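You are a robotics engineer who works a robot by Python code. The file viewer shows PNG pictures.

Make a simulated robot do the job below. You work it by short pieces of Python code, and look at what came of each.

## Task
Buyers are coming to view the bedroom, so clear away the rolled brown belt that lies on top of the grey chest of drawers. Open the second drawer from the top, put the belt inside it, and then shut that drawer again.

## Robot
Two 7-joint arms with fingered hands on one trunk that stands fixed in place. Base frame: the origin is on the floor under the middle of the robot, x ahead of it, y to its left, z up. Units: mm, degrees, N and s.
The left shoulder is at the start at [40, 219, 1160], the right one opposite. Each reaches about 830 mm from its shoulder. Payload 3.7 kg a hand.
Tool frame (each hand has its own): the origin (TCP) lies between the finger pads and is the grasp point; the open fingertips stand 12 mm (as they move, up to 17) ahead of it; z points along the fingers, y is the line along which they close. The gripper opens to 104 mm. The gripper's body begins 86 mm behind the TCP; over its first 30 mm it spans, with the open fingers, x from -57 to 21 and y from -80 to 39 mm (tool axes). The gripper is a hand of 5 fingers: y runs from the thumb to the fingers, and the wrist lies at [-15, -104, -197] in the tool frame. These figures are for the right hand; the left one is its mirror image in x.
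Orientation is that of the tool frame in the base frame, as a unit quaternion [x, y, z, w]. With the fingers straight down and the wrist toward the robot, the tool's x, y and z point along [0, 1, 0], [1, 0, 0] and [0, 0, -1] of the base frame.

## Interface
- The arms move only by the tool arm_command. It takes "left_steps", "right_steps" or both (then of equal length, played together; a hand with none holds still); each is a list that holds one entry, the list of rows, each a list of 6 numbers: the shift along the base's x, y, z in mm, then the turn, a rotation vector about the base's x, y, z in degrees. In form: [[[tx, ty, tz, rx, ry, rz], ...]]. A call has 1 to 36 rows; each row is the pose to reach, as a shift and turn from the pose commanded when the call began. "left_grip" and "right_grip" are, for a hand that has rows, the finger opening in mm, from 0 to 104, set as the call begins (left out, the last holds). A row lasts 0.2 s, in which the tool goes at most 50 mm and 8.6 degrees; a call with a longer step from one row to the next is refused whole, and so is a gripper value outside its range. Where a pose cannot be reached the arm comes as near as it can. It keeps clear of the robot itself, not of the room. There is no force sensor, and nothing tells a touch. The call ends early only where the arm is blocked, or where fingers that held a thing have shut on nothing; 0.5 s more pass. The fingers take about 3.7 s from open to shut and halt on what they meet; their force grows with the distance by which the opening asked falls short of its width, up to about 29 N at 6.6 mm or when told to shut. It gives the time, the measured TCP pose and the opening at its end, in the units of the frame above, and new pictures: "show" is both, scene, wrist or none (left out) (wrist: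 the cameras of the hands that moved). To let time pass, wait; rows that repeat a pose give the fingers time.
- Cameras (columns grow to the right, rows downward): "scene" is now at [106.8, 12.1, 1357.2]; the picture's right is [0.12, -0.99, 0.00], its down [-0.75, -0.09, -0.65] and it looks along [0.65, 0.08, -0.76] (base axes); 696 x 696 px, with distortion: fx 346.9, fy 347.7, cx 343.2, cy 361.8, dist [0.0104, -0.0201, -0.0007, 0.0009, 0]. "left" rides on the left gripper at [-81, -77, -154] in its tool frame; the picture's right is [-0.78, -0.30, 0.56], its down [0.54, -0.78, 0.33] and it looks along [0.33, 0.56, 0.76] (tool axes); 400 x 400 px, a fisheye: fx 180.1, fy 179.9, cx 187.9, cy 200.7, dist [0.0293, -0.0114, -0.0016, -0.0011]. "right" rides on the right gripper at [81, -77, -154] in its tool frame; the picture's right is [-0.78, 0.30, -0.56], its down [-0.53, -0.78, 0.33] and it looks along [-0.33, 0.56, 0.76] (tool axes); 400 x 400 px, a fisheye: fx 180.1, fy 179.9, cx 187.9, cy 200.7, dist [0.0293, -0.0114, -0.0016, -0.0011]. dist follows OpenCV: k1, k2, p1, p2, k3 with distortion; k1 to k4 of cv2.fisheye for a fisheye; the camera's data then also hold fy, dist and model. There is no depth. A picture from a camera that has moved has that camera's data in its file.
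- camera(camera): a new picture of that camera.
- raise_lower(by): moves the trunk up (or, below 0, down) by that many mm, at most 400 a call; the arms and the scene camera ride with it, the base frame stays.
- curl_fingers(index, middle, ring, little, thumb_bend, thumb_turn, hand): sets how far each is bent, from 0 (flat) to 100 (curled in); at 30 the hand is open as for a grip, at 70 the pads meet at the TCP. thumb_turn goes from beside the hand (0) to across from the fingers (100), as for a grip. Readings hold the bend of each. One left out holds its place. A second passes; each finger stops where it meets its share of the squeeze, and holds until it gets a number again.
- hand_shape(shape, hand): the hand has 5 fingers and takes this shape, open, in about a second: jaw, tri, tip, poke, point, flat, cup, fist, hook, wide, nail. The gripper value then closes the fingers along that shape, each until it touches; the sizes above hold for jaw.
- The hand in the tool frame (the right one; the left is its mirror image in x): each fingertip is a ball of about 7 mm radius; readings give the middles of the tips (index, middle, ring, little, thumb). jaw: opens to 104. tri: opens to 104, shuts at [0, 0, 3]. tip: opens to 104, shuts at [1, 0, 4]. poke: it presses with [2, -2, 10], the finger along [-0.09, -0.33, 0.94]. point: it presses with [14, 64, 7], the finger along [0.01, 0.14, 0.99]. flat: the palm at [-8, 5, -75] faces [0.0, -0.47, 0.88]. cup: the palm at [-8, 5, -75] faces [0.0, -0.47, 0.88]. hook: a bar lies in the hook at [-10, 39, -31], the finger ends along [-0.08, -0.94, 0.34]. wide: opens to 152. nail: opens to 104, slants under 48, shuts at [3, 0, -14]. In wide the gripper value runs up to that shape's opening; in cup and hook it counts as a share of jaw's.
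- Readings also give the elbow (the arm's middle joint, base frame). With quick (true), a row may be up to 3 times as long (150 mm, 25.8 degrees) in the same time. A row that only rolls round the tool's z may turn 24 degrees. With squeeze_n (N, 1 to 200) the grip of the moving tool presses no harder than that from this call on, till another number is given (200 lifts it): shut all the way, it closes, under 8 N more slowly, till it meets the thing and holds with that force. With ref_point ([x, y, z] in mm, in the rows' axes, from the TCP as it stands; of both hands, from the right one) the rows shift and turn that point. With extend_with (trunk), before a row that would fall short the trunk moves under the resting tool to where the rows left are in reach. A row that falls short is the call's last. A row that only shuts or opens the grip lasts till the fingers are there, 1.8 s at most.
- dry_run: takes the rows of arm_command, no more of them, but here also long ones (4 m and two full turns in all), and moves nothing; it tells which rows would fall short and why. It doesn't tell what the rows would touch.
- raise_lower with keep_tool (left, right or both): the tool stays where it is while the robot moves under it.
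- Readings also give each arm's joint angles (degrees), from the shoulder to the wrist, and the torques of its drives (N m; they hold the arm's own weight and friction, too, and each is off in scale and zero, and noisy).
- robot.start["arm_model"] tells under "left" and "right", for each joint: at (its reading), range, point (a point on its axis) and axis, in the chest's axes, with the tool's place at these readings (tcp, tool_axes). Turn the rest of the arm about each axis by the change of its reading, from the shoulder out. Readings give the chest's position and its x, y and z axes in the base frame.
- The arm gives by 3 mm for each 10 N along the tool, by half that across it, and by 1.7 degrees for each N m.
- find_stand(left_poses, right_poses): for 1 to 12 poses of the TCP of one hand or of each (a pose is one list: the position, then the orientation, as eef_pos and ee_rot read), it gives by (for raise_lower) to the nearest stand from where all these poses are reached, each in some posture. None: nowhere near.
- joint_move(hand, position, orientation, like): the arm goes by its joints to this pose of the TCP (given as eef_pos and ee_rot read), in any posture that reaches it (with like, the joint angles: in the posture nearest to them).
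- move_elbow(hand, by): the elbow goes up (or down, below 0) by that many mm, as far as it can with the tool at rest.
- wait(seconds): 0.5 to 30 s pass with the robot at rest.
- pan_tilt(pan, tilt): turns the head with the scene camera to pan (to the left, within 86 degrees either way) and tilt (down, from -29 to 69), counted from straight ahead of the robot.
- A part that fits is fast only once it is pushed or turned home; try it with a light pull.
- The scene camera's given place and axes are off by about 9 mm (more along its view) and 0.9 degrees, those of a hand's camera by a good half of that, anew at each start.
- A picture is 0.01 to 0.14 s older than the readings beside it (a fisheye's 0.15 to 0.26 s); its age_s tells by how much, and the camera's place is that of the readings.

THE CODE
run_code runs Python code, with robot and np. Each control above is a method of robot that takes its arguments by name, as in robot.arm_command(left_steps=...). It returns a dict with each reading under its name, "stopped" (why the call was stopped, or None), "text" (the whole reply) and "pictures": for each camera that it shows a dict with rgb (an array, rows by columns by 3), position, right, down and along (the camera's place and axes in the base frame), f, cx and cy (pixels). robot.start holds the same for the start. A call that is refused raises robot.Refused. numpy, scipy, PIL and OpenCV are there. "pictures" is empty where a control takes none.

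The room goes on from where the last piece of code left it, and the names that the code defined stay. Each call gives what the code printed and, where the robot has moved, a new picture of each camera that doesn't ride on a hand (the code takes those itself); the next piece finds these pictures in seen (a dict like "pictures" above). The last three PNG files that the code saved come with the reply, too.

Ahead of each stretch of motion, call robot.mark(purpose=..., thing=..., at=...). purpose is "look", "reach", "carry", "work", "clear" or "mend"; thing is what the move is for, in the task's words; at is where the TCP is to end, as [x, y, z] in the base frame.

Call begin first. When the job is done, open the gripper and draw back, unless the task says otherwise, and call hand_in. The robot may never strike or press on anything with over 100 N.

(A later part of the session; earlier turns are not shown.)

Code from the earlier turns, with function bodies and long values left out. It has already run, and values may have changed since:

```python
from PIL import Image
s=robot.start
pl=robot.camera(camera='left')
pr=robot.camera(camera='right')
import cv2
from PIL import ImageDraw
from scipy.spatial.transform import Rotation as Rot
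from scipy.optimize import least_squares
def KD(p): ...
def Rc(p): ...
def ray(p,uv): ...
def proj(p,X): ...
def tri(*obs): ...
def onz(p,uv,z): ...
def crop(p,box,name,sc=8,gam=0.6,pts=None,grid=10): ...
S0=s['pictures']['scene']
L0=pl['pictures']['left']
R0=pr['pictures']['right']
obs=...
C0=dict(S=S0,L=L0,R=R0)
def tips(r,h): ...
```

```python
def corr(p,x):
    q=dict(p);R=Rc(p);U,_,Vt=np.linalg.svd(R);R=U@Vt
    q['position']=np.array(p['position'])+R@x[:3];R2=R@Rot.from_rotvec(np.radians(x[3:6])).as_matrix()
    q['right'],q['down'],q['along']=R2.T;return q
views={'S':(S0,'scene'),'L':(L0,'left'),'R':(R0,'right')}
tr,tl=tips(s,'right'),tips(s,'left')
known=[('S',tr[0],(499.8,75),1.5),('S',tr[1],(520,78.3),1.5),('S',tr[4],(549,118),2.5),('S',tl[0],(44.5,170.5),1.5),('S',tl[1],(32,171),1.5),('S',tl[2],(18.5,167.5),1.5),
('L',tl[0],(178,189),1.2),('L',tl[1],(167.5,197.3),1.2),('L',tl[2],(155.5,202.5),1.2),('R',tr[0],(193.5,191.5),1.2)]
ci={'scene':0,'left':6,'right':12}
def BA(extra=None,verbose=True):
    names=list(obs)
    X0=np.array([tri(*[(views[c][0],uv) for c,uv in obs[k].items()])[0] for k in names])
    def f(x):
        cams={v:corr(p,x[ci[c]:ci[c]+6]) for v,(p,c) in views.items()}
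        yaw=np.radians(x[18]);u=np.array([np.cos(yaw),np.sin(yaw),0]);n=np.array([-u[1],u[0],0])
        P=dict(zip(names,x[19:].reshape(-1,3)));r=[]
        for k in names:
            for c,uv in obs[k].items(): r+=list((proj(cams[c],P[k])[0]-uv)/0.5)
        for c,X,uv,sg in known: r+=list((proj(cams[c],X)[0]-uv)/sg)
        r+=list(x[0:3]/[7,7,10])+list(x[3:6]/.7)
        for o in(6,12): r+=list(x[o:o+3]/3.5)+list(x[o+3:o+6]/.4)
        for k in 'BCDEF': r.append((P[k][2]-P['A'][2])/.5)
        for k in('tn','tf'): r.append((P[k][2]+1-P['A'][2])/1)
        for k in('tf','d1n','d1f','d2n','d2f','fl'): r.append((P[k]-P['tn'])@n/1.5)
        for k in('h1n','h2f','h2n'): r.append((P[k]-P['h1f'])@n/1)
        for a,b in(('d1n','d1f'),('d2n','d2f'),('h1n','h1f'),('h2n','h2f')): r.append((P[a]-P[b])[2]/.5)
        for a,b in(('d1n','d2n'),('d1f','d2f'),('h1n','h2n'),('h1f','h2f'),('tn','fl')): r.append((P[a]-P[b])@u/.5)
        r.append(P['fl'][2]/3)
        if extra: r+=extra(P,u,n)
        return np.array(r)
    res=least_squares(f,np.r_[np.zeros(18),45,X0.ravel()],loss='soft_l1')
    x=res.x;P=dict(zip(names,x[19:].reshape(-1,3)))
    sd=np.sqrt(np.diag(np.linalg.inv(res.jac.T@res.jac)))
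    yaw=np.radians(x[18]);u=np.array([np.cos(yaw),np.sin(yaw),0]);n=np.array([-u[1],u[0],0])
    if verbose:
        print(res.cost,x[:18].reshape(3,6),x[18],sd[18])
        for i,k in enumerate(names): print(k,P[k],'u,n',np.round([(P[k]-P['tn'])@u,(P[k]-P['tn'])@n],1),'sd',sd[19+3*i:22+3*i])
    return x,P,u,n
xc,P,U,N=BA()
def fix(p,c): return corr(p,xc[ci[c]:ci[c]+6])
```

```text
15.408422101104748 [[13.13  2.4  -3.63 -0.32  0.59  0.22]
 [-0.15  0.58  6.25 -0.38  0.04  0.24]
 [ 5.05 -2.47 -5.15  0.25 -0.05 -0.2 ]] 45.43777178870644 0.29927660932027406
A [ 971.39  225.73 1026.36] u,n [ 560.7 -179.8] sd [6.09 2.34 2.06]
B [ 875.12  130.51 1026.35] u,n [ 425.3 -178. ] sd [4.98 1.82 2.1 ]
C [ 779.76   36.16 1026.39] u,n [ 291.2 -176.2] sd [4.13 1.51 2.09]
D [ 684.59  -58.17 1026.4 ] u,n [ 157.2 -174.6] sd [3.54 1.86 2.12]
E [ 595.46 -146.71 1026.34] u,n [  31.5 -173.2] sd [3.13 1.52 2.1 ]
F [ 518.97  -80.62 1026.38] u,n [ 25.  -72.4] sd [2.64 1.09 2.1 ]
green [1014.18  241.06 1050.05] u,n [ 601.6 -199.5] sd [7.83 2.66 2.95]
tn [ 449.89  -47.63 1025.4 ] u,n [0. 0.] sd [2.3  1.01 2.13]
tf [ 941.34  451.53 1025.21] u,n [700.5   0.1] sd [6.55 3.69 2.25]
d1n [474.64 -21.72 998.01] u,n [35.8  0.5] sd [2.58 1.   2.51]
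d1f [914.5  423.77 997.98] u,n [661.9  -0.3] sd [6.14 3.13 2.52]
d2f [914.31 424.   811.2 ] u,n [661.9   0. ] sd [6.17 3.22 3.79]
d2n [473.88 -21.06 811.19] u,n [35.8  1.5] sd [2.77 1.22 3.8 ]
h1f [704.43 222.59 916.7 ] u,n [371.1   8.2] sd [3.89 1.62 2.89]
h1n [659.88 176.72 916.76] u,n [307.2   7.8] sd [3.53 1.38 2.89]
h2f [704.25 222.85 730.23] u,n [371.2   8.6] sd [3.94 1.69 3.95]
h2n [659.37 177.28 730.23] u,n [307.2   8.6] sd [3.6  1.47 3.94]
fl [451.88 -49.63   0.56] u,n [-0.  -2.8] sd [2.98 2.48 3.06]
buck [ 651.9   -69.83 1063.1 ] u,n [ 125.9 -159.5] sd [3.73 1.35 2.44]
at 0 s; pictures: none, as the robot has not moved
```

```python
S1,L1,R1=fix(S0,'scene'),fix(L0,'left'),fix(R0,'right')
O=P['tn']*[1,1,0];Z=np.array([0,0,1.])
def un(X): X=np.array(X);return np.round(np.stack([(X-O)@U,(X-O)@N,X[...,2]],-1),1)
def W(u,n,z): return O+u*U+n*N+z*Z
for nm,o in dict(h1ft=[(S1,(259.7,269)),(L1,(252,141.5)),(R1,(78,131.5))],h1nt=[(S1,(283,291.5)),(L1,(281.5,143)),(R1,(79.5,154.5))],h1nb=[(S1,(283.3,296.7)),(L1,(282.3,146.5))],
  h2ft=[(S1,(272.3,332)),(L1,(266,171)),(R1,(75,158.7))],h2nb=[(S1,(292.7,357)),(L1,(288.7,176))],belt=[(S1,(388.5,245.5)),(L1,(341,79)),(R1,(131.8,175.5))],
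  vase=[(S1,(341.5,190)),(L1,(253.5,69)),(R1,(142.5,114))],flower=[(S1,(341,27)),(R1,(177,58.3))]).items():
    X,e=tri(*o);print(nm,X,un(X),e)
print('back',un(onz(S1,(541.8,246.2),1025.4)),'wall',un(onz(S1,(203,430),0)),un(onz(S1,(600,635),0)))
def onn(p,uv,n):
    o,d=ray(p,uv);return o+d*(n-(o-O)@N)/(d@N)
print('d1 bottom',un(onn(L1,(364.5,165.3),0)),'d2 bottom',un(onn(L1,(353,189.3),0)))
for z in(1060,1063,1066):
    pts=np.array([onz(S1,uv,z) for uv in[(361.5,246),(386,231.8),(415.8,246),(390,260.3),(370,256),(408,256.5),(370,235.5),(405,236)]])
    f=least_squares(lambda c:np.hypot(*(pts[:,:2]-c[:2]).T)-c[2],[600,-50,40]);print(z,f.x,f.fun)
    pts=np.array([onz(R1,uv,z) for uv in[(131,161),(118.5,169),(145,168),(132,190.5),(147.5,180),(140,163.3),(123,163.5)]])
    f=least_squares(lambda c:np.hypot(*(pts[:,:2]-c[:2]).T)-c[2],[600,-50,40]);print(z,f.x,f.fun)
pts=np.array([onz(S1,uv,1026.4) for uv in[(362,268),(370,275),(380,278.3),(390,279),(400,277.5),(410,272)]])
f=least_squares(lambda c:np.hypot(*(pts[:,:2]-c[:2]).T)-c[2],[600,-50,40]);print(f.x,f.fun)
crop(S0,(250,255,310,365),'a.png',sc=11,gam=.5)
crop(L0,(240,125,300,185),'b.png',sc=16,gam=.5)
```

```text
h1ft [705.41 240.39 923.08] [384.5  20.  923.1] [array([ 0.1, -0.1]), array([-0.1, -0.1]), array([-0.1,  0.1])]
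h1nt [640.31 175.92 919.66] [292.9  21.2 919.7] [array([0.1, 0.5]), array([0.9, 0.6]), array([ 0.3, -1.1])]
h1nb [641.57 177.68 906.33] [295.   21.5 906.3] [array([-0.1,  0.1]), array([-0. , -0.1])]
h2ft [703.73 240.   738.05] [383.1  21.  738. ] [array([ 0.5, -0.1]), array([-0.4, -0.4]), array([-0.4,  0.4])]
h2nb [640.15 178.24 721.65] [294.4  22.9 721.6] [array([-0.3,  0.3]), array([ 0. , -0.3])]
belt [ 596.04  -17.49 1062.01] [ 124.  -83. 1062.] [array([-1.3,  0.5]), array([0.6, 0.3]), array([ 0.8, -0.4])]
vase [ 855.72   84.12 1029.56] [ 378.6 -196.7 1029.6] [array([-0.1, -0.1]), array([0.3, 0.3]), array([ 0.2, -0.3])]
flower [ 812.56   80.78 1287.62] [ 346.  -168.3 1287.6] [array([0., 0.]), array([-0., -0.])]
back [  -4.6 -339.6 1025.4] wall [758.9 273.3   0. ] [-690.3 -373.6    0. ]
d1 bottom [ 33.8  -0.  827.4] d2 bottom [ 30.7  -0.  642.9]
1060 [600.83 -19.35  41.26] [ 1.04 -0.1   1.68 -1.12  0.73 -0.8  -1.02 -0.41]
1060 [598.67 -19.21  42.69] [-0.04 -0.49  0.71  1.4  -2.14  1.41 -0.84]
1063 [595.83 -19.17  40.85] [ 1.03 -0.1   1.66 -1.11  0.72 -0.79 -1.01 -0.41]
1063 [596.71 -19.18  42.37] [-0.04 -0.49  0.71  1.38 -2.13  1.4  -0.84]
1066 [590.84 -18.99  40.43] [ 1.02 -0.1   1.64 -1.1   0.71 -0.78 -1.   -0.4 ]
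1066 [594.76 -19.14  42.05] [-0.04 -0.49  0.7   1.37 -2.11  1.39 -0.83]
[603.69 -19.56  43.31] [-0.19  0.29  0.13 -0.22 -0.16  0.15]
at 0 s; pictures: a.png, b.png
```

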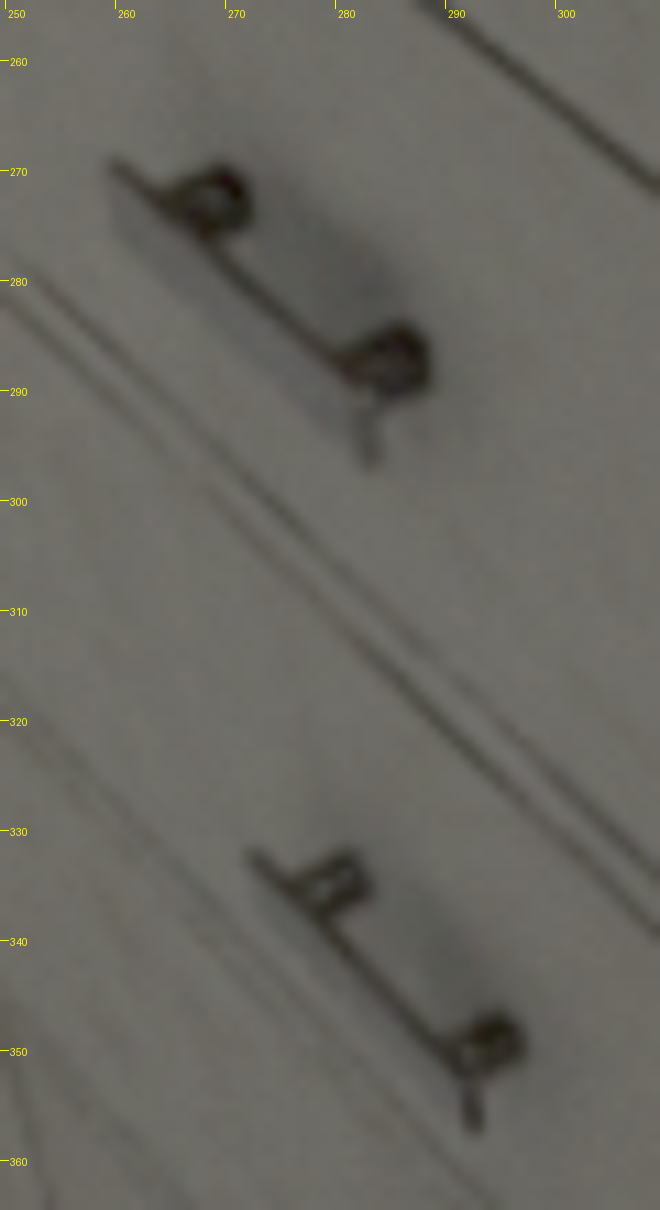

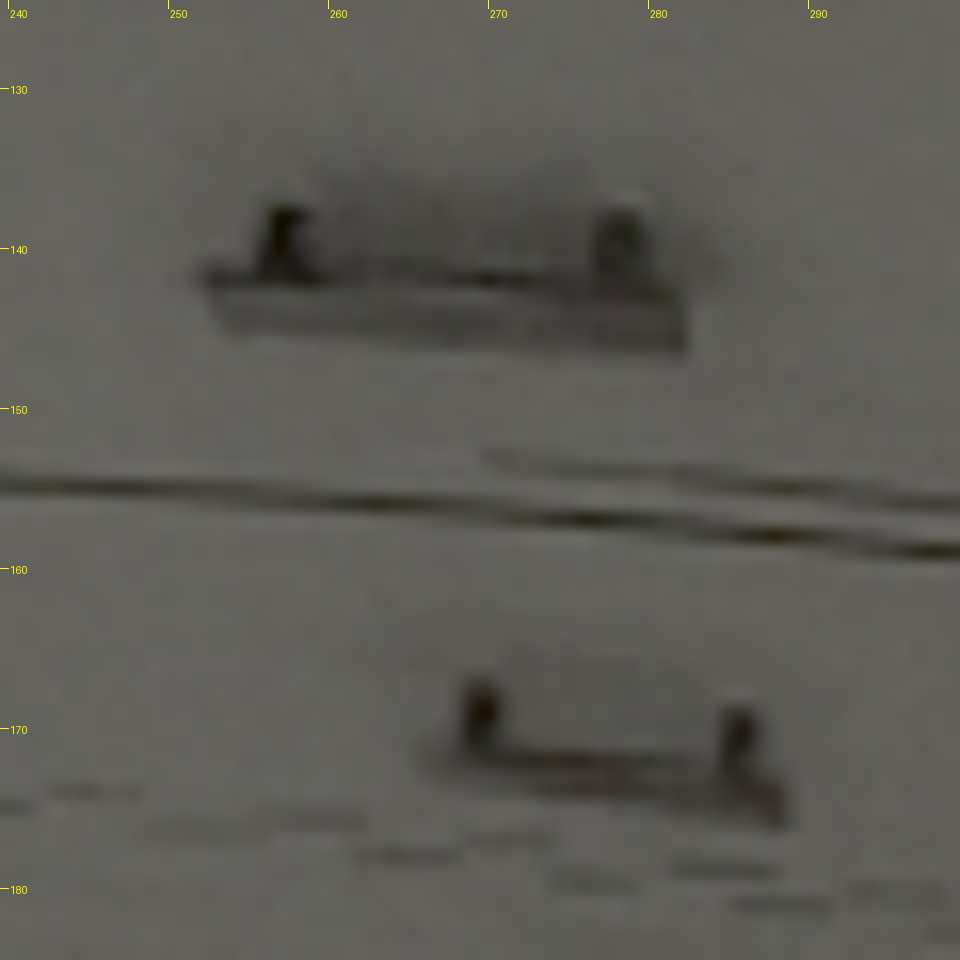

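```python
def totool(r,h,X): return Rot.from_quat(r[h+'_ee_rot']).inv().apply(np.array(X)-r[h+'_eef_pos'])
for nm,a,b in(('pip',(21.8,139),(165.2,178.5)),('dip',(38.3,159),(176.5,182.8)),('tip',(44.5,170.5),(178,189))):
    X,e=tri((S1,a),(L1,b));print(nm,totool(s,'left',X),e)
def ori(z,y):
    z=np.array(z,float);z/=np.linalg.norm(z);y=np.array(y,float);y-=z*(y@z);y/=np.linalg.norm(y)
    return Rot.from_matrix(np.array([np.cross(y,z),y,z]).T)
def hori(t):
    t=np.radians(t);return ori(-N*np.cos(t)-Z*np.sin(t),Z)
Rb=ori(-Z,U)
for t in(10,20,30):
    q=list(hori(t).as_quat())
    lp=[list(W(330,n,730))+q for n in(18,100,200,280)]
    rp=[[597,-19,1045]+list(Rb.as_quat()),[597,-19,1100]+list(Rb.as_quat()),list(W(180,100,1090))+list(Rb.as_quat()),list(W(180,100,675))+list(Rb.as_quat())]
    print(t,robot.find_stand(left_poses=lp)['text']);print(robot.find_stand(left_poses=lp,right_poses=rp)['text'])
```

```text
pip [-16.89  43.15 -37.06] [array([ 0.3, -0.3]), array([0. , 0.4])]
dip [-15.5   51.04 -13.94] [array([ 0.4, -0.4]), array([0. , 0.5])]
tip [-7.5  57.24  1.73] [array([-0.3,  0.2]), array([ 0. , -0.4])]
10 by: -300.0
by: None
20 by: -300.0
by: None
30 by: -300.0
by: None
at 0 s; pictures: scene
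```

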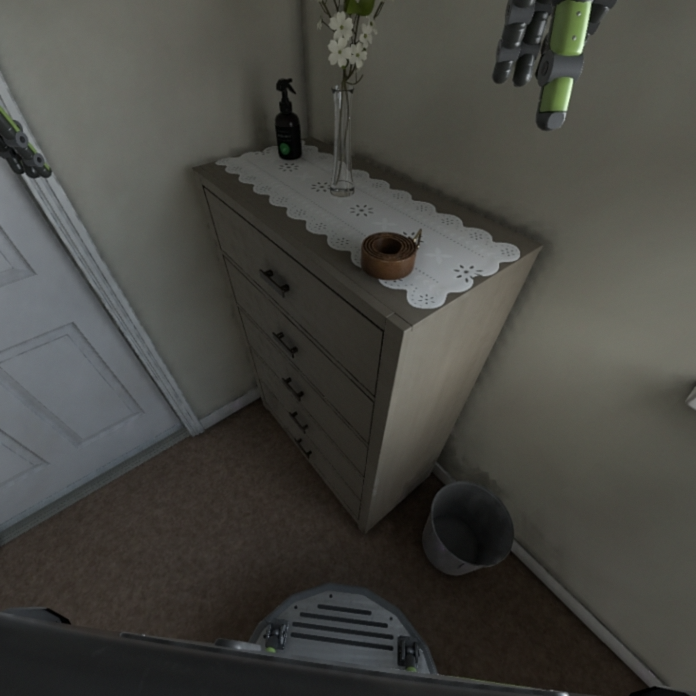

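```python
AM=s['arm_model']
def fk(h,q):
    m=AM[h];R=np.eye(3);t=np.zeros(3);pts=[]
    for i in range(7):
        p=np.array(m['point'][i]);a=np.array(m['axis'][i]);a=a/np.linalg.norm(a)
        pts.append(R@p+t)
        Ri=Rot.from_rotvec(a*np.radians(q[i]-m['at'][i])).as_matrix()
        t=t+R@(p-Ri@p);R=R@Ri
    return R@np.array(m['tcp'])+t,Rot.from_matrix(R@np.array(m['tool_axes']).T),np.array(pts)
CH=np.array(s['chest position'])
def ik(h,pos,rot,dz,q0,w=.02):
    lo,hi=np.array(AM[h]['range']).T;c=CH+[0,0,dz];q0=np.clip(q0,lo+3.1,hi-3.1)
    def f(q):
        p,R,_=fk(h,q);return np.r_[p+c-pos,np.degrees((R*rot.inv()).as_rotvec())*4,w*(q-q0)]
    r=least_squares(f,q0,bounds=(lo+3,hi-3));pts=fk(h,r.x)[2]+c
    return r.x,np.linalg.norm(r.fun[:6]),pts
for h in AM:
    p=np.array(AM[h]['point']);print(np.linalg.norm(p[3]-p[1]),np.linalg.norm(p[5]-p[3]))
    for e in(2,5,15,30,60):
        q=list(AM[h]['at']);q[3]=e;pp=fk(h,q)[2];print(e,np.linalg.norm(pp[5]-pp[1]))
def pose(p,R): return [float(v) for v in list(p)+list(R.as_quat())]
for t in(0,20):
  for n in(18,100,200,280):
    print('down',t,n,robot.find_stand(left_poses=[pose(W(330,n,730),hori(t))])['text'])
for n in(18,100,200,280):
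    print('up',n,robot.find_stand(left_poses=[pose(W(345,n,730),ori(-N,-Z))])['text'])
for p in rp: print(np.round(p[:3]),robot.find_stand(right_poses=[p])['text'])
```

```text
317.85501411807246 293.537629615012
2 610.6898056113189
5 611.2474403364315
15 610.0854923874598
30 599.6631183953848
60 548.4456116997269
317.78061614894006 293.48773398559604
2 610.5619613940813
5 611.1214940859818
15 609.9664797218504
30 599.5561604315697
60 548.367912323566
down 0 18 by: -300.0
down 0 100 by: -300.0
down 0 200 by: -300.0
down 0 280 by: -300.0
down 20 18 by: -300.0
down 20 100 by: -300.0
down 20 200 by: -300.0
down 20 280 by: -300.0
up 18 by: -300.0
up 100 by: -200.0
up 200 by: -100.0
up 280 by: -100.0
[ 597  -19 1045] by: 0.0
[ 597  -19 1100] by: 0.0
[ 505.  151. 1090.] by: 0.0
[505. 151. 675.] by: -300.0
at 0 s; pictures: scene
```

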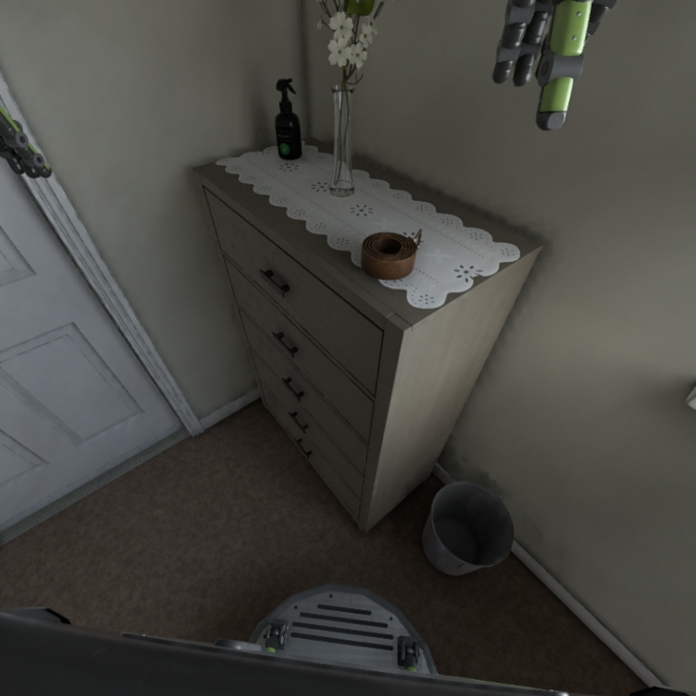

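```python
def cur(r,h): return np.array(r[h+'_eef_pos']),Rot.from_quat(r[h+'_ee_rot'])
def sim(h,q,wps,dz,n=15,pr=True):
    p0,R0_,_=fk(h,q);p0=p0+CH+[0,0,dz]
    for p1,R1_ in wps:
        rv=(R1_*R0_.inv()).as_rotvec();me=0
        for k in range(1,n+1):
            q,e,pts=ik(h,p0+(p1-p0)*k/n,Rot.from_rotvec(rv*k/n)*R0_,dz,q);me=max(me,e)
        if pr: print('  ',np.round(q),'err',round(me,1),'elbow',un(pts[3]),'wrist',un(pts[5]))
        p0,R0_=p1,R1_
    return q
for dz in(-150,-220):
    for nm,R in(('down0',hori(0)),('down15',hori(15)),('up0',ori(-N,-Z))):
        print(dz,nm);sim('left',np.array(s['left_joint angles']),[(W(330,n,730),R) for n in(100,18,270)],dz)
    print('right');sim('right',np.array(s['right_joint angles']),[(np.array(p[:3]),Rb) for p in rp],dz)
def row(r,h,p,R):
    p0,R0_=cur(r,h);return [float(v) for v in np.r_[p-p0,np.degrees((R*R0_.inv()).as_rotvec())]]
for R in(hori(15),ori(-N,-Z)):
    print(robot.dry_run(left_steps=[[row(s,'left',W(330,n,730+200),R) for n in(100,18,270)]])['text'])
print(robot.dry_run(right_steps=[[row(s,'right',np.array(p[:3])+200*Z,Rb) for p in [rp[1]]+rp]])['text'])
```

```text
-150 down0
   [  45.   17.   18.    8.  130.  -95. -130.] err 1.3 elbow [131.3 385.3 809.5] wrist [343.6 297.9 626.7]
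   [  49.   11.   14.    8.  132.  -85. -134.] err 22.2 elbow [121.8 348.2 820. ] wrist [323.6 227.1 644.6]
   [  19.   25.   24.   41.  142.  -96. -111.] err 17.4 elbow [ 79.7 501.6 746.6] wrist [345.  467.3 625.5]
-150 down15
   [-63. 143.  -0.  95. 104.  72.  11.] err 127.3 elbow [ 204.1  446.8 1107.4] wrist [291.2 352.5 843.5]
   [-63. 144.  10.  94. 107.  60.   9.] err 152.4 elbow [ 202.   437.6 1110.4] wrist [283.3 296.6 866.1]
   [-63. 112.  -0.  91.  73.  77.  16.] err 146.3 elbow [ 194.1  602.  1047.5] wrist [300.5 512.9 788.8]
-150 up0
   [-63. 132.  26.  97. 161.  -5. 118.] err 58.5 elbow [ 209.5  497.9 1093.1] wrist [278.2 290.6 897. ]
   [-63. 144.  26.  93. 161.  -2. 130.] err 81.3 elbow [ 200.3  433.2 1113.3] wrist [263.1 226.3 914.8]
   [-63.  98.  28.  97. 161. -24.  89.] err 75.2 elbow [ 165.1  659.3 1019. ] wrist [307.4 466.2 849.7]
right
   [ 108.   18.  -75.   66.  -90.   77. -169.] err 25.1 elbow [-260.   -91.2 1107.8] wrist [   4.6  -76.9 1234. ]
   [ 112.   15.  -72.   61.  -90.   81. -169.] err 35.6 elbow [-254.4  -77.8 1131.1] wrist [  -3.3  -69.4 1282.8]
   [ 115.   -7.  -70.   52.  -91.   83. -161.] err 31.1 elbow [-172.3   11.5 1148.4] wrist [  75.6   85.1 1287.2]
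   [  75.    1.  -96.   74. -125.   49. -141.] err 0.0 elbow [-185.1  -38.2  926.7] wrist [ 75.6  85.1 872.2]
-220 down0
   [  31.   13.   18.   49.  133.  -77. -111.] err 0.0 elbow [ 80.6 410.  685.5] wrist [344.9 297.3 625.5]
   [  45.    9.   15.   26.  130.  -79. -122.] err 0.0 elbow [108.5 351.4 733.7] wrist [345.  215.3 625.5]
   [ 13.  23.  29.  63. 141. -84. -99.] err 0.0 elbow [ 57.9 514.5 664.5] wrist [344.9 467.3 625.5]
-220 down15
   [-63. 144.   0.  92. 104.  79.  15.] err 81.0 elbow [ 202.8  440.7 1039.2] wrist [304.9 343.4 781.8]
   [-63. 144.  12.  91. 106.  64.  12.] err 107.6 elbow [ 201.8  437.  1040.7] wrist [294.8 284.8 807.6]
   [-63. 116.  -0.  88.  76.  85.  20.] err 101.0 elbow [199.6 584.8 985.7] wrist [320.5 501.  731.7]
-220 up0
   [-63. 126.  34.  94. 161. -13. 115.] err 21.4 elbow [ 208.9  525.2 1014.5] wrist [300.  295.1 856.6]
   [-63. 142.  32.  88. 161.  -8. 128.] err 42.4 elbow [ 201.6  439.9 1042.4] wrist [280.  212.6 874. ]
   [-49.  92.  28.  99. 141. -33. 110.] err 38.0 elbow [146.7 683.8 939. ] wrist [315.  467.2 834.5]
right
   [ 113.   15.  -71.   60.  -90.   82. -169.] err 38.9 elbow [-253.2  -73.8 1067.7] wrist [  -5.9  -67.2 1225.6]
   [ 118.   12.  -69.   54.  -90.   85. -169.] err 53.1 elbow [-250.7  -57.9 1091.8] wrist [ -17.5  -58.4 1270. ]
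   [ 123.  -13.  -66.   35.  -90.   87. -169.] err 48.8 elbow [-169.5   55.7 1113.1] wrist [  68.    88.1 1282.5]
   [  81.    3.  -90.   79. -121.   57. -142.] err 0.0 elbow [-185.4  -48.2  888.3] wrist [ 75.6  85.1 872.2]
left hand would fall short: row 1, 2, 3 (row 1: joint 1 at its end (1 is at the shoulder); short by 65.0 mm and 16.0 degrees; another posture of the arm reaches the last pose; with extend_with the robot looks for a place from which the rows are in reach)
left fingertips at the last pose, as now bent (base frame): [[497.0, 359.0, 986.0], [510.0, 370.0, 987.0], [519.0, 384.0, 989.0], [516.0, 409.0, 991.0], [479.0, 385.0, 873.0]]
left hand would fall short: row 1, 2, 3 (row 1: joint 1, 5 at its end (1 is at the shoulder); short by 30.0 mm and 12.0 degrees; another posture of the arm reaches the last pose; with extend_with the robot looks for a place from which the rows are in reach)
left fingertips at the last pose, as now bent (base frame): [[495.0, 378.0, 873.0], [483.0, 365.0, 872.0], [469.0, 356.0, 871.0], [445.0, 358.0, 874.0], [490.0, 374.0, 990.0]]
right hand would fall short: row 1, 2, 3, 4 (row 1: joint 7 at its end (1 is at the shoulder); short by 35.0 mm and 8.0 degrees; another posture of the arm reaches the last pose; with extend_with the robot looks for a place from which the rows are in reach)
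right fingertips at the last pose, as now bent (base frame): [[540.0, 194.0, 872.0], [553.0, 183.0, 871.0], [565.0, 171.0, 875.0], [574.0, 159.0, 894.0], [462.0, 107.0, 873.0]]
at 0 s; pictures: scene
```

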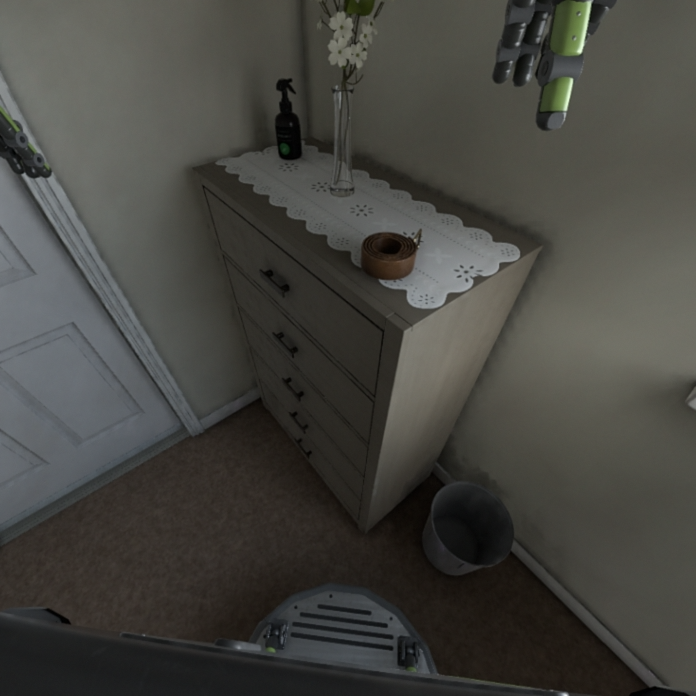

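```python
rng=np.random.default_rng(0)
def scan(h,p,R,dz,n=60):
    lo,hi=np.array(AM[h]['range']).T;out=[]
    for i in range(n):
        q,e,pts=ik(h,p,R,dz,rng.uniform(lo,hi),w=.002)
        if e<.5: out.append((min(np.min(q-lo),np.min(hi-q)),q,pts[3]))
    return sorted(out,key=lambda a:-a[0])
def yawR(a): a=np.radians(a);return ori(-Z,[np.cos(a),np.sin(a),0])
for n in(18,270):
    print('L',n)
    for m,q,e in scan('left',W(330,n,730),hori(20),-200,40)[::2]: print('  ',round(m),np.round(q),np.round(e))
for a in(0,20,35):
    print('R',a)
    for m,q,e in [o for o in scan('right',np.array([597,-19,1080]),yawR(a),-200,40) if o[1][4]<0][::2]: print('  ',round(m),np.round(q),np.round(e))
```

```text
L 18
   50 [ 63.  40. -93.  52.  48.  55.  33.] [268. 407. 841.]
   50 [ 59.  40. -84.  52.  40.  52.  36.] [261. 407. 829.]
   50 [ 45.  35. -50.  52.   6.  47.  51.] [241. 390. 781.]
   49 [ 65.  40. -98.  52.  54.  56.  32.] [273. 407. 850.]
   30 [ 38.   7.  21.  52. -79.  67.  82.] [247. 265. 723.]
   28 [ 38.   5.  25.  52.  97. -69. -98.] [250. 257. 724.]
   24 [  58.   40.  -83.   52. -140.  -52. -143.] [261. 407. 828.]
   22 [ 42.  -1.  41.  52.  82. -76. -98.] [265. 228. 735.]
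   20 [  73.   37. -118.   52. -110.  -63. -152.] [290. 398. 876.]
   18 [  56.   39.  -77.   52. -146.  -51. -141.] [257. 406. 820.]
   17 [  47.   -6.   56.   52. -112.   84.   80.] [281. 206. 753.]
   3 [  82.   31. -144.   52.   91.   73.   26.] [313. 374. 906.]
   3 [  82.    1.  144.   52.  -19. -100. -135.] [352. 235. 900.]
   3 [  50.   37.  -62.   52. -161.  -48. -135.] [247. 399. 798.]
L 270
   54 [  3.  59. -14.  73.   3.  61.  59.] [ 69. 489. 794.]
   53 [  4.  61. -18.  73.   7.  62.  57.] [ 72. 494. 803.]
   52 [ 11.  67. -34.  73.  20.  63.  48.] [ 83. 508. 832.]
   48 [ 28.  73. -61.  73.  34.  67.  40.] [102. 517. 866.]
   45 [ 40.  74. -78.  73.  41.  70.  37.] [113. 519. 881.]
   44 [ 47.  74. -87.  73.  44.  71.  35.] [119. 519. 888.]
   42 [  57.   74. -101.   73.   48.   73.   33.] [129. 519. 899.]
   38 [  9.  28.  29.  73. 125. -77. -88.] [101. 376. 690.]
   37 [ 10.  26.  31.  73. 123. -78. -87.] [105. 369. 687.]
   23 [  66.   73. -113.   73. -128.  -75. -149.] [137. 518. 908.]
   19 [ 22.  13.  52.  73.  99. -96. -81.] [165. 309. 682.]
   8 [  31.    8.   66.   73.   84. -107.  -80.] [210. 281. 698.]
   3 [  86.   68. -144.   73. -115.  -83. -154.] [170. 509. 935.]
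   3 [  35.    6.   71.   73. -102.  112.   99.] [227. 273. 708.]
   3 [  35.    6.   71.   73.   78. -112.  -81.] [227. 273. 708.]
R 0
   25 [ 128.    2.  -99.   43.  -83.   85. -139.] [ 292. -209. 1154.]
   10 [ 110.   -4.  -46.   43. -136.  105. -146.] [ 332. -182. 1081.]
   5 [ 103.  -18.   -4.   43.   -3. -110.   17.] [ 329. -118. 1049.]
   3 [ 103.  -20.    0.   43.   -9. -110.   15.] [ 326. -110. 1048.]
   3 [ 103.  -20.    0.   43.   -9. -110.   15.] [ 326. -110. 1048.]
R 20
   13 [ 121.    6.  -81.   43.  -90.   86. -159.] [ 311. -230. 1126.]
   12 [ 126.    6.  -94.   43.  -77.   80. -160.] [ 298. -231. 1145.]
   5 [ 106.   -5.  -31.   43. -139.  104. -167.] [ 339. -183. 1063.]
   4 [ 106.   -5.  -30.   43. -141.  104. -168.] [ 339. -181. 1062.]
   3 [ 103.  -20.   11.   43.   -6. -109.   -4.] [ 327. -114. 1047.]
R 35
   3 [ 106.  -20.   21.   38.   -6. -107.  -19.] [ 324. -117. 1060.]
   3 [ 138.   -1. -142.   38.  -17.   68.  169.] [ 263. -199. 1186.]
   3 [ 106.  -20.   21.   38.   -6. -107.  -19.] [ 324. -117. 1060.]
at 0 s; pictures: none, as the robot has not moved
```

```python
DZ=-210;Rh=hori(10)
qpre,e,pts=ik('left',W(330,100,732),Rh,DZ,np.array([42,40,-50,55,10,50,50.]));print(qpre,e,pts[3])
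sim('left',qpre,[(W(330,n,730),Rh) for n in(18,150,280)],DZ)
q0=np.array(s['left_joint angles'])
for t in np.linspace(0,1,11):
    p,R,pts=fk('left',q0+(qpre-q0)*t);c=CH+[0,0,DZ];print(round(t,1),un(p+c),'el',un(pts[3]+c),'wr',un(pts[5]+c))
for a in(10,15,20):
  sim('right',np.array(s['right_joint angles']),[(np.array([597,-19,1095]),yawR(a)),(np.array([597,-19,1045]),yawR(a)),(W(180,100,1075),yawR(25)),(W(180,100,675),yawR(30))],DZ)
print(robot.dry_run(right_steps=[[row(s,'right',p-DZ*Z,R) for p,R in [(np.array([597,-19,1095]),yawR(18)),(np.array([597,-19,1045]),yawR(18)),(W(180,100,1075),yawR(25)),(W(180,100,675),yawR(30))]]])['text'])
```

```text
[ 35.07  42.55 -44.18  58.32  14.77  58.5   45.72] 0.0020114042553594958 [192.16 424.28 759.69]
   [ 45.  30. -48.  42.  11.  59.  46.] err 0.0 elbow [154.2 429.9 761.3] wrist [344.9 230.4 661.3]
   [ 29.  49. -42.  63.  17.  61.  46.] err 0.0 elbow [151.3 556.2 766.6] wrist [344.9 362.4 661.3]
   [ 13.  64. -36.  68.  26.  73.  45.] err 0.0 elbow [136.5 640.2 805.9] wrist [344.9 492.4 661.3]
0.0 [298.8 325.  990.1] el [ 128.6  661.4 1080.8] wr [ 235.6  409.7 1187.3]
0.1 [376.8 332.8 987.7] el [ 133.   677.9 1044. ] wr [ 282.4  450.  1153.2]
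0.2 [446.6 349.9 976.7] el [ 137.4  687.1 1005.1] wr [ 322.4  483.1 1106.7]
0.3 [502.4 366.8 955.3] el [141.8 688.9 965.2] wr [ 354.6  505.5 1050.1]
0.4 [540.9 373.9 924.9] el [146.  683.1 925.8] wr [378.6 514.7 986.9]
0.5 [560.5 363.9 888.9] el [150.  669.9 888. ] wr [393.8 509.7 920.9]
0.6 [559.7 333.7 851.2] el [153.5 649.7 853.1] wr [400.1 490.5 855.8]
0.7 [536.8 284.5 815.1] el [156.2 623.1 822. ] wr [397.8 458.6 795.2]
0.8 [490.4 222.2 783. ] el [157.7 591.1 795.6] wr [387.3 416.3 741.7]
0.9 [420.3 156.6 755.5] el [157.5 554.6 774.7] wr [369.3 366.6 697.4]
1.0 [330. 100. 732.] el [155.4 514.8 759.7] wr [344.9 312.4 663.3]
   [ 127.    0.  -90.   34.  -85.   87. -154.] err 0.0 elbow [-217.8    4.1 1140.1] wrist [  29.9  -36.3 1292.2]
   [ 123.    7.  -92.   51.  -87.   82. -144.] err 0.0 elbow [-238.6  -32.2 1123.7] wrist [  29.9  -36.3 1242.2]
   [ 129.  -13.  -85.   41.  -82.   84. -147.] err 0.0 elbow [-179.5   64.9 1141.6] wrist [  76.9  122.5 1272.2]
   [  95.   -3. -111.   80. -118.   51. -111.] err 0.0 elbow [-162.6  -27.9  969.9] wrist [ 75.4 113.4 872.2]
   [ 126.    1.  -89.   34.  -84.   86. -159.] err 0.0 elbow [-219.6   -0.4 1137.8] wrist [  26.   -44.7 1292.2]
   [ 123.    8.  -90.   51.  -86.   81. -150.] err 0.0 elbow [-240.7  -37.  1120.1] wrist [  26.   -44.7 1242.2]
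   [ 129.  -13.  -85.   41.  -81.   84. -147.] err 0.0 elbow [-179.6   65.  1141.7] wrist [  76.9  122.5 1272.2]
   [  95.   -3. -111.   80. -118.   50. -111.] err 0.0 elbow [-162.5  -27.8  970.2] wrist [ 75.4 113.4 872.2]
   [ 126.    1.  -87.   34.  -82.   86. -164.] err 0.0 elbow [-220.1   -3.6 1135.4] wrist [  22.9  -53.4 1292.2]
   [ 122.    9.  -89.   51.  -84.   80. -155.] err 0.0 elbow [-241.9  -41.  1116.3] wrist [  22.9  -53.4 1242.2]
   [ 129.  -13.  -85.   41.  -81.   84. -147.] err 0.0 elbow [-179.7   65.  1141.8] wrist [  76.9  122.5 1272.2]
   [  95.   -3. -112.   80. -117.   50. -111.] err 0.0 elbow [-162.4  -27.7  970.6] wrist [ 75.4 113.4 872.2]
every row is in reach
right fingertips at the last pose, as now bent (base frame): [[551.0, 183.0, 882.0], [560.0, 169.0, 881.0], [568.0, 154.0, 885.0], [574.0, 140.0, 904.0], [452.0, 120.0, 883.0]]
at 0 s; pictures: scene
```

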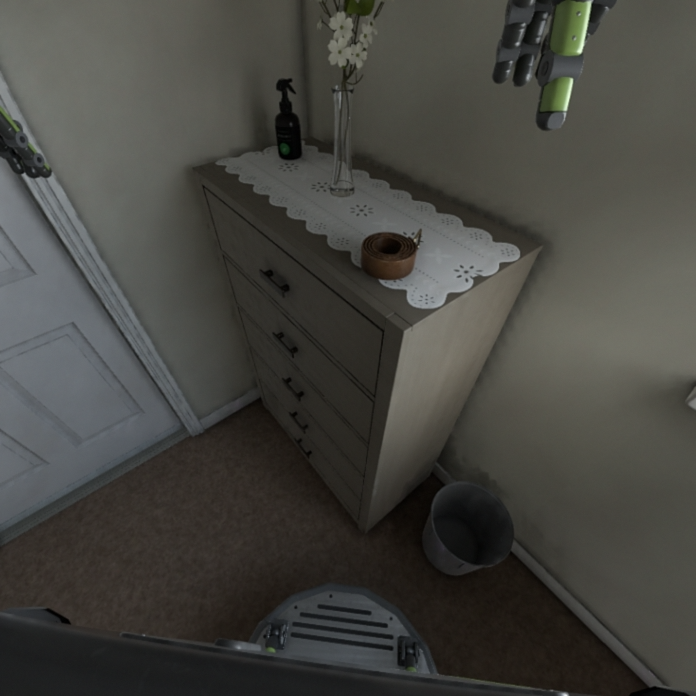

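```python
def fl(p): return [round(float(v),1) for v in p]
robot.mark(purpose='reach',thing='handle of the second drawer from the top',at=fl(W(330,19,730)))
r=robot.raise_lower(by=DZ);print(r['text'])
def pic(c): return robot.camera(camera=c)['pictures'][c]
L2,R2,S2=pic('left'),pic('right'),pic('scene');r2=r
crop(L2,(0,0,400,400),'a.png',sc=3,grid=20);crop(R2,(0,0,400,400),'b.png',sc=3,grid=20)
```

```text
time: 3.2
left_eef_pos: [426.9, 393.8, 989.1]
left_ee_rot: [0.706, 0.708, -0.001, 0.0]
left_opening: 103.4
left_shape: jaw
left_bend: [30.0, 30.0, 30.0, 30.0, 30.0, 97.0]
left_fingertips: [[-6.6, 58.6, 2.9], [11.7, 58.0, 4.6], [27.6, 60.4, 0.5], [43.0, 57.6, -19.1], [-0.7, -59.3, 2.3]]
left_joint angles: [-5.0, 112.8, 32.7, 102.2, 104.4, -75.5, 24.4]
left_joint torques: [4.01, 12.46, 5.42, -3.67, -0.51, 0.95, 0.09]
left_elbow: [67.3, 507.6, 1081.0]
right_eef_pos: [414.7, -95.0, 1089.9]
right_ee_rot: [0.707, 0.707, 0.0, 0.0]
right_opening: 104.0
right_shape: jaw
right_bend: [30.0, 30.0, 30.0, 30.0, 30.0, 97.0]
right_fingertips: [[6.0, 58.5, 2.7], [-10.5, 58.8, 4.7], [-28.0, 58.7, 0.2], [-42.5, 57.1, -18.8], [-0.3, -59.2, 1.9]]
right_joint angles: [139.5, 30.8, -87.5, 94.4, -78.5, 98.0, -115.4]
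right_joint torques: [9.46, -0.7, 3.49, -2.73, -0.81, -0.35, 0.16]
right_elbow: [224.8, -364.2, 1163.9]
trunk travel left (down, up): [-187.0, 285.0]
chest position: [-0.5, 1.2, 949.1]
chest axes: [[1.0, 0.0, -0.0003], [0.0, 1.0, -0.0012], [0.0003, 0.0012, 1.0]]
head pan, tilt: [6.9, 49.4]
at 3 s; pictures: scene, a.png, b.png
```

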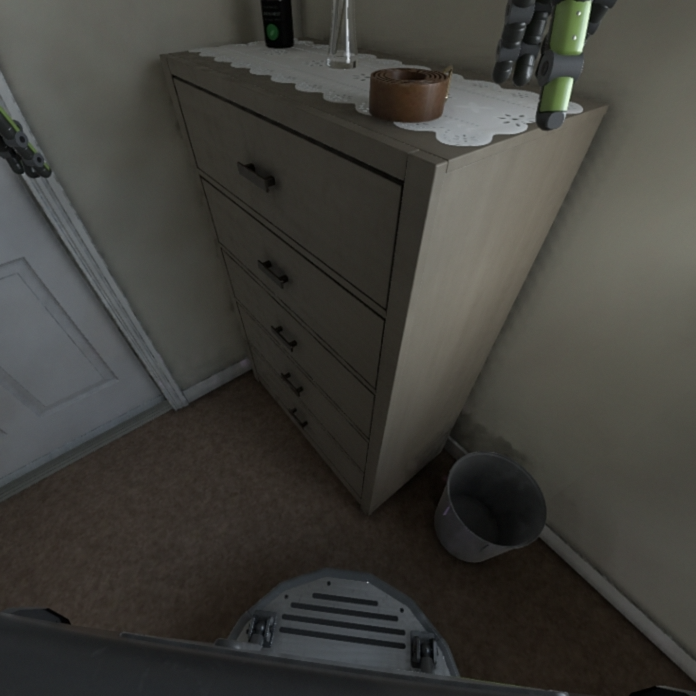

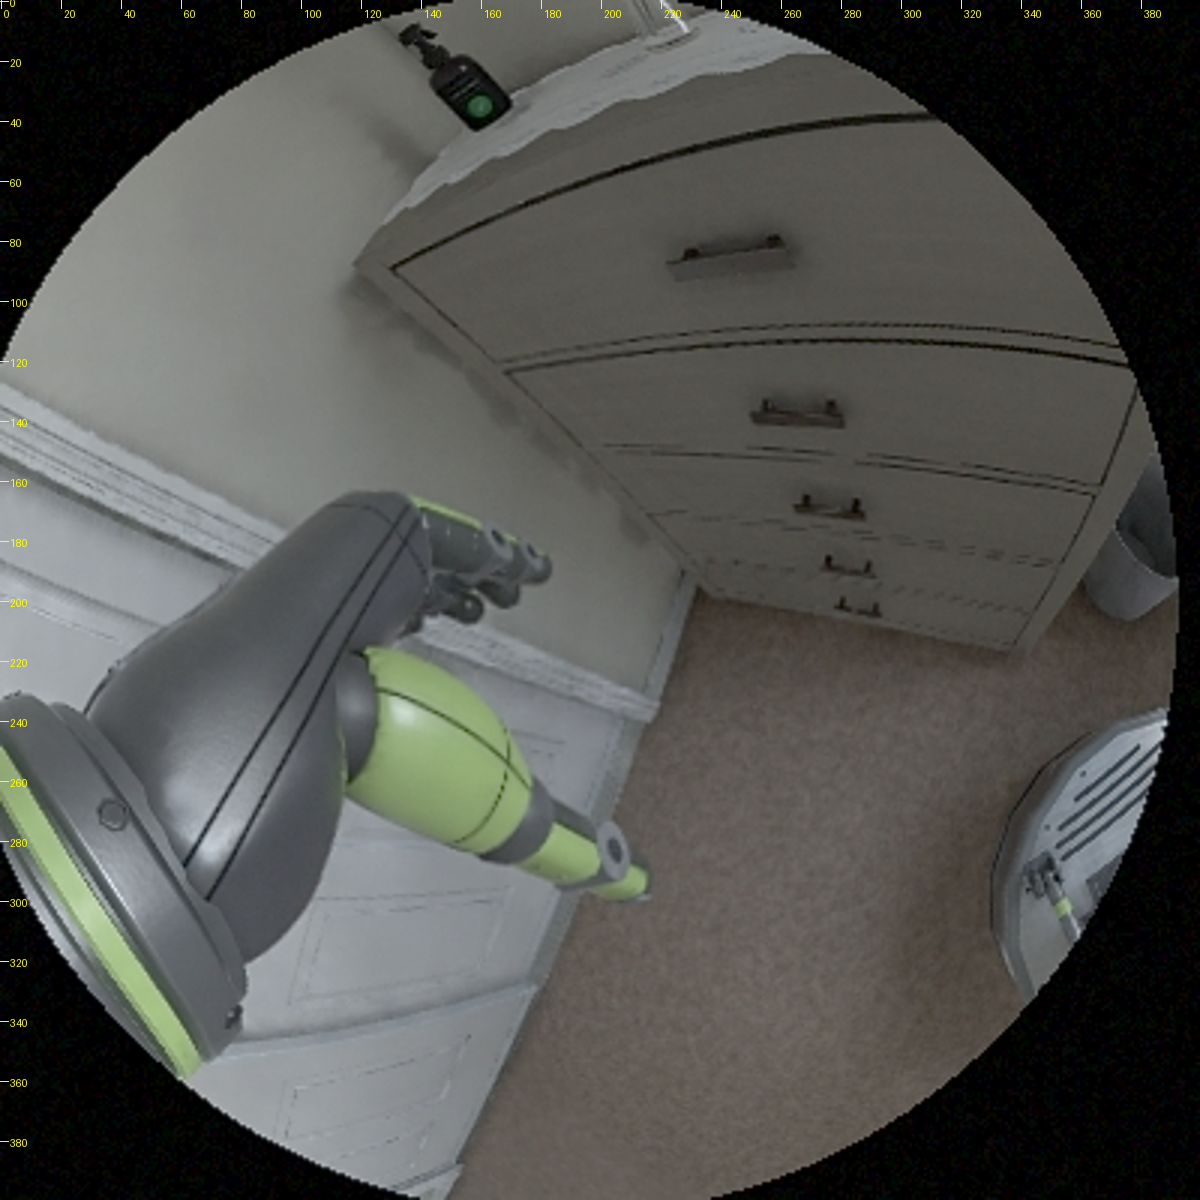

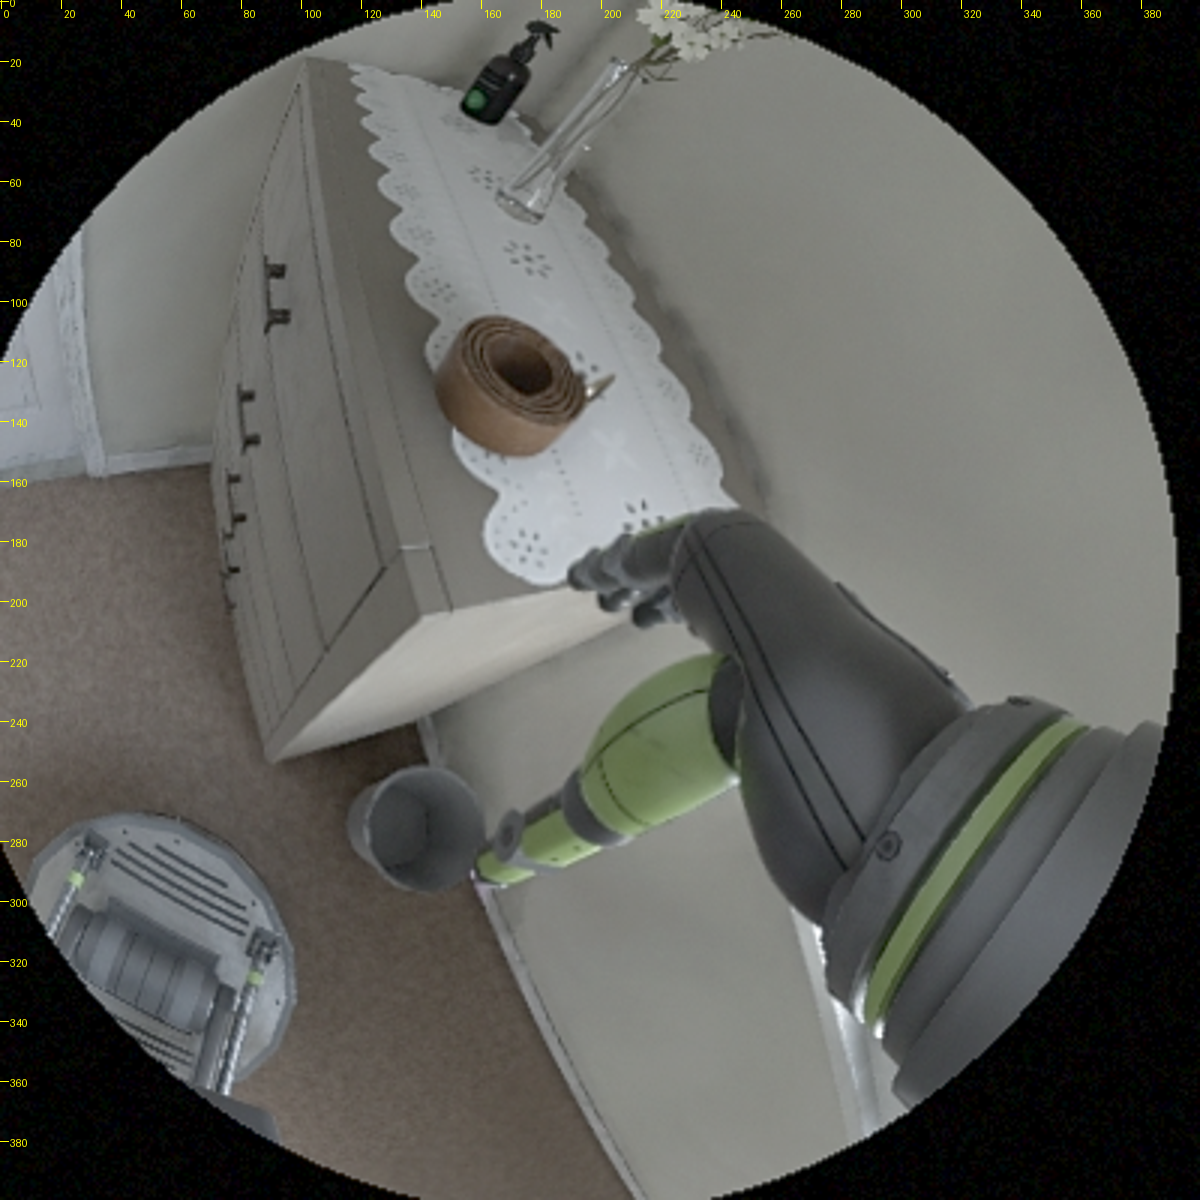

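```python
try:
    r=robot.joint_move(hand='left',position=fl(W(330,110,731)),orientation=[float(v) for v in Rh.as_quat()],like=[float(v) for v in qpre]);print(r['text'])
    L3=pic('left');r3=r
    hp=np.array([W(u,21,z) for u in(294,384) for z in(722,738)]+[P['h2f'],P['h2n']])
    crop(fix(L3,'left'),(0,0,400,400),'a.png',sc=3,grid=20,pts=hp)
except robot.Refused as e: print(e)
```

```text
it found no way there; nothing moved
at 3 s; pictures: scene
```

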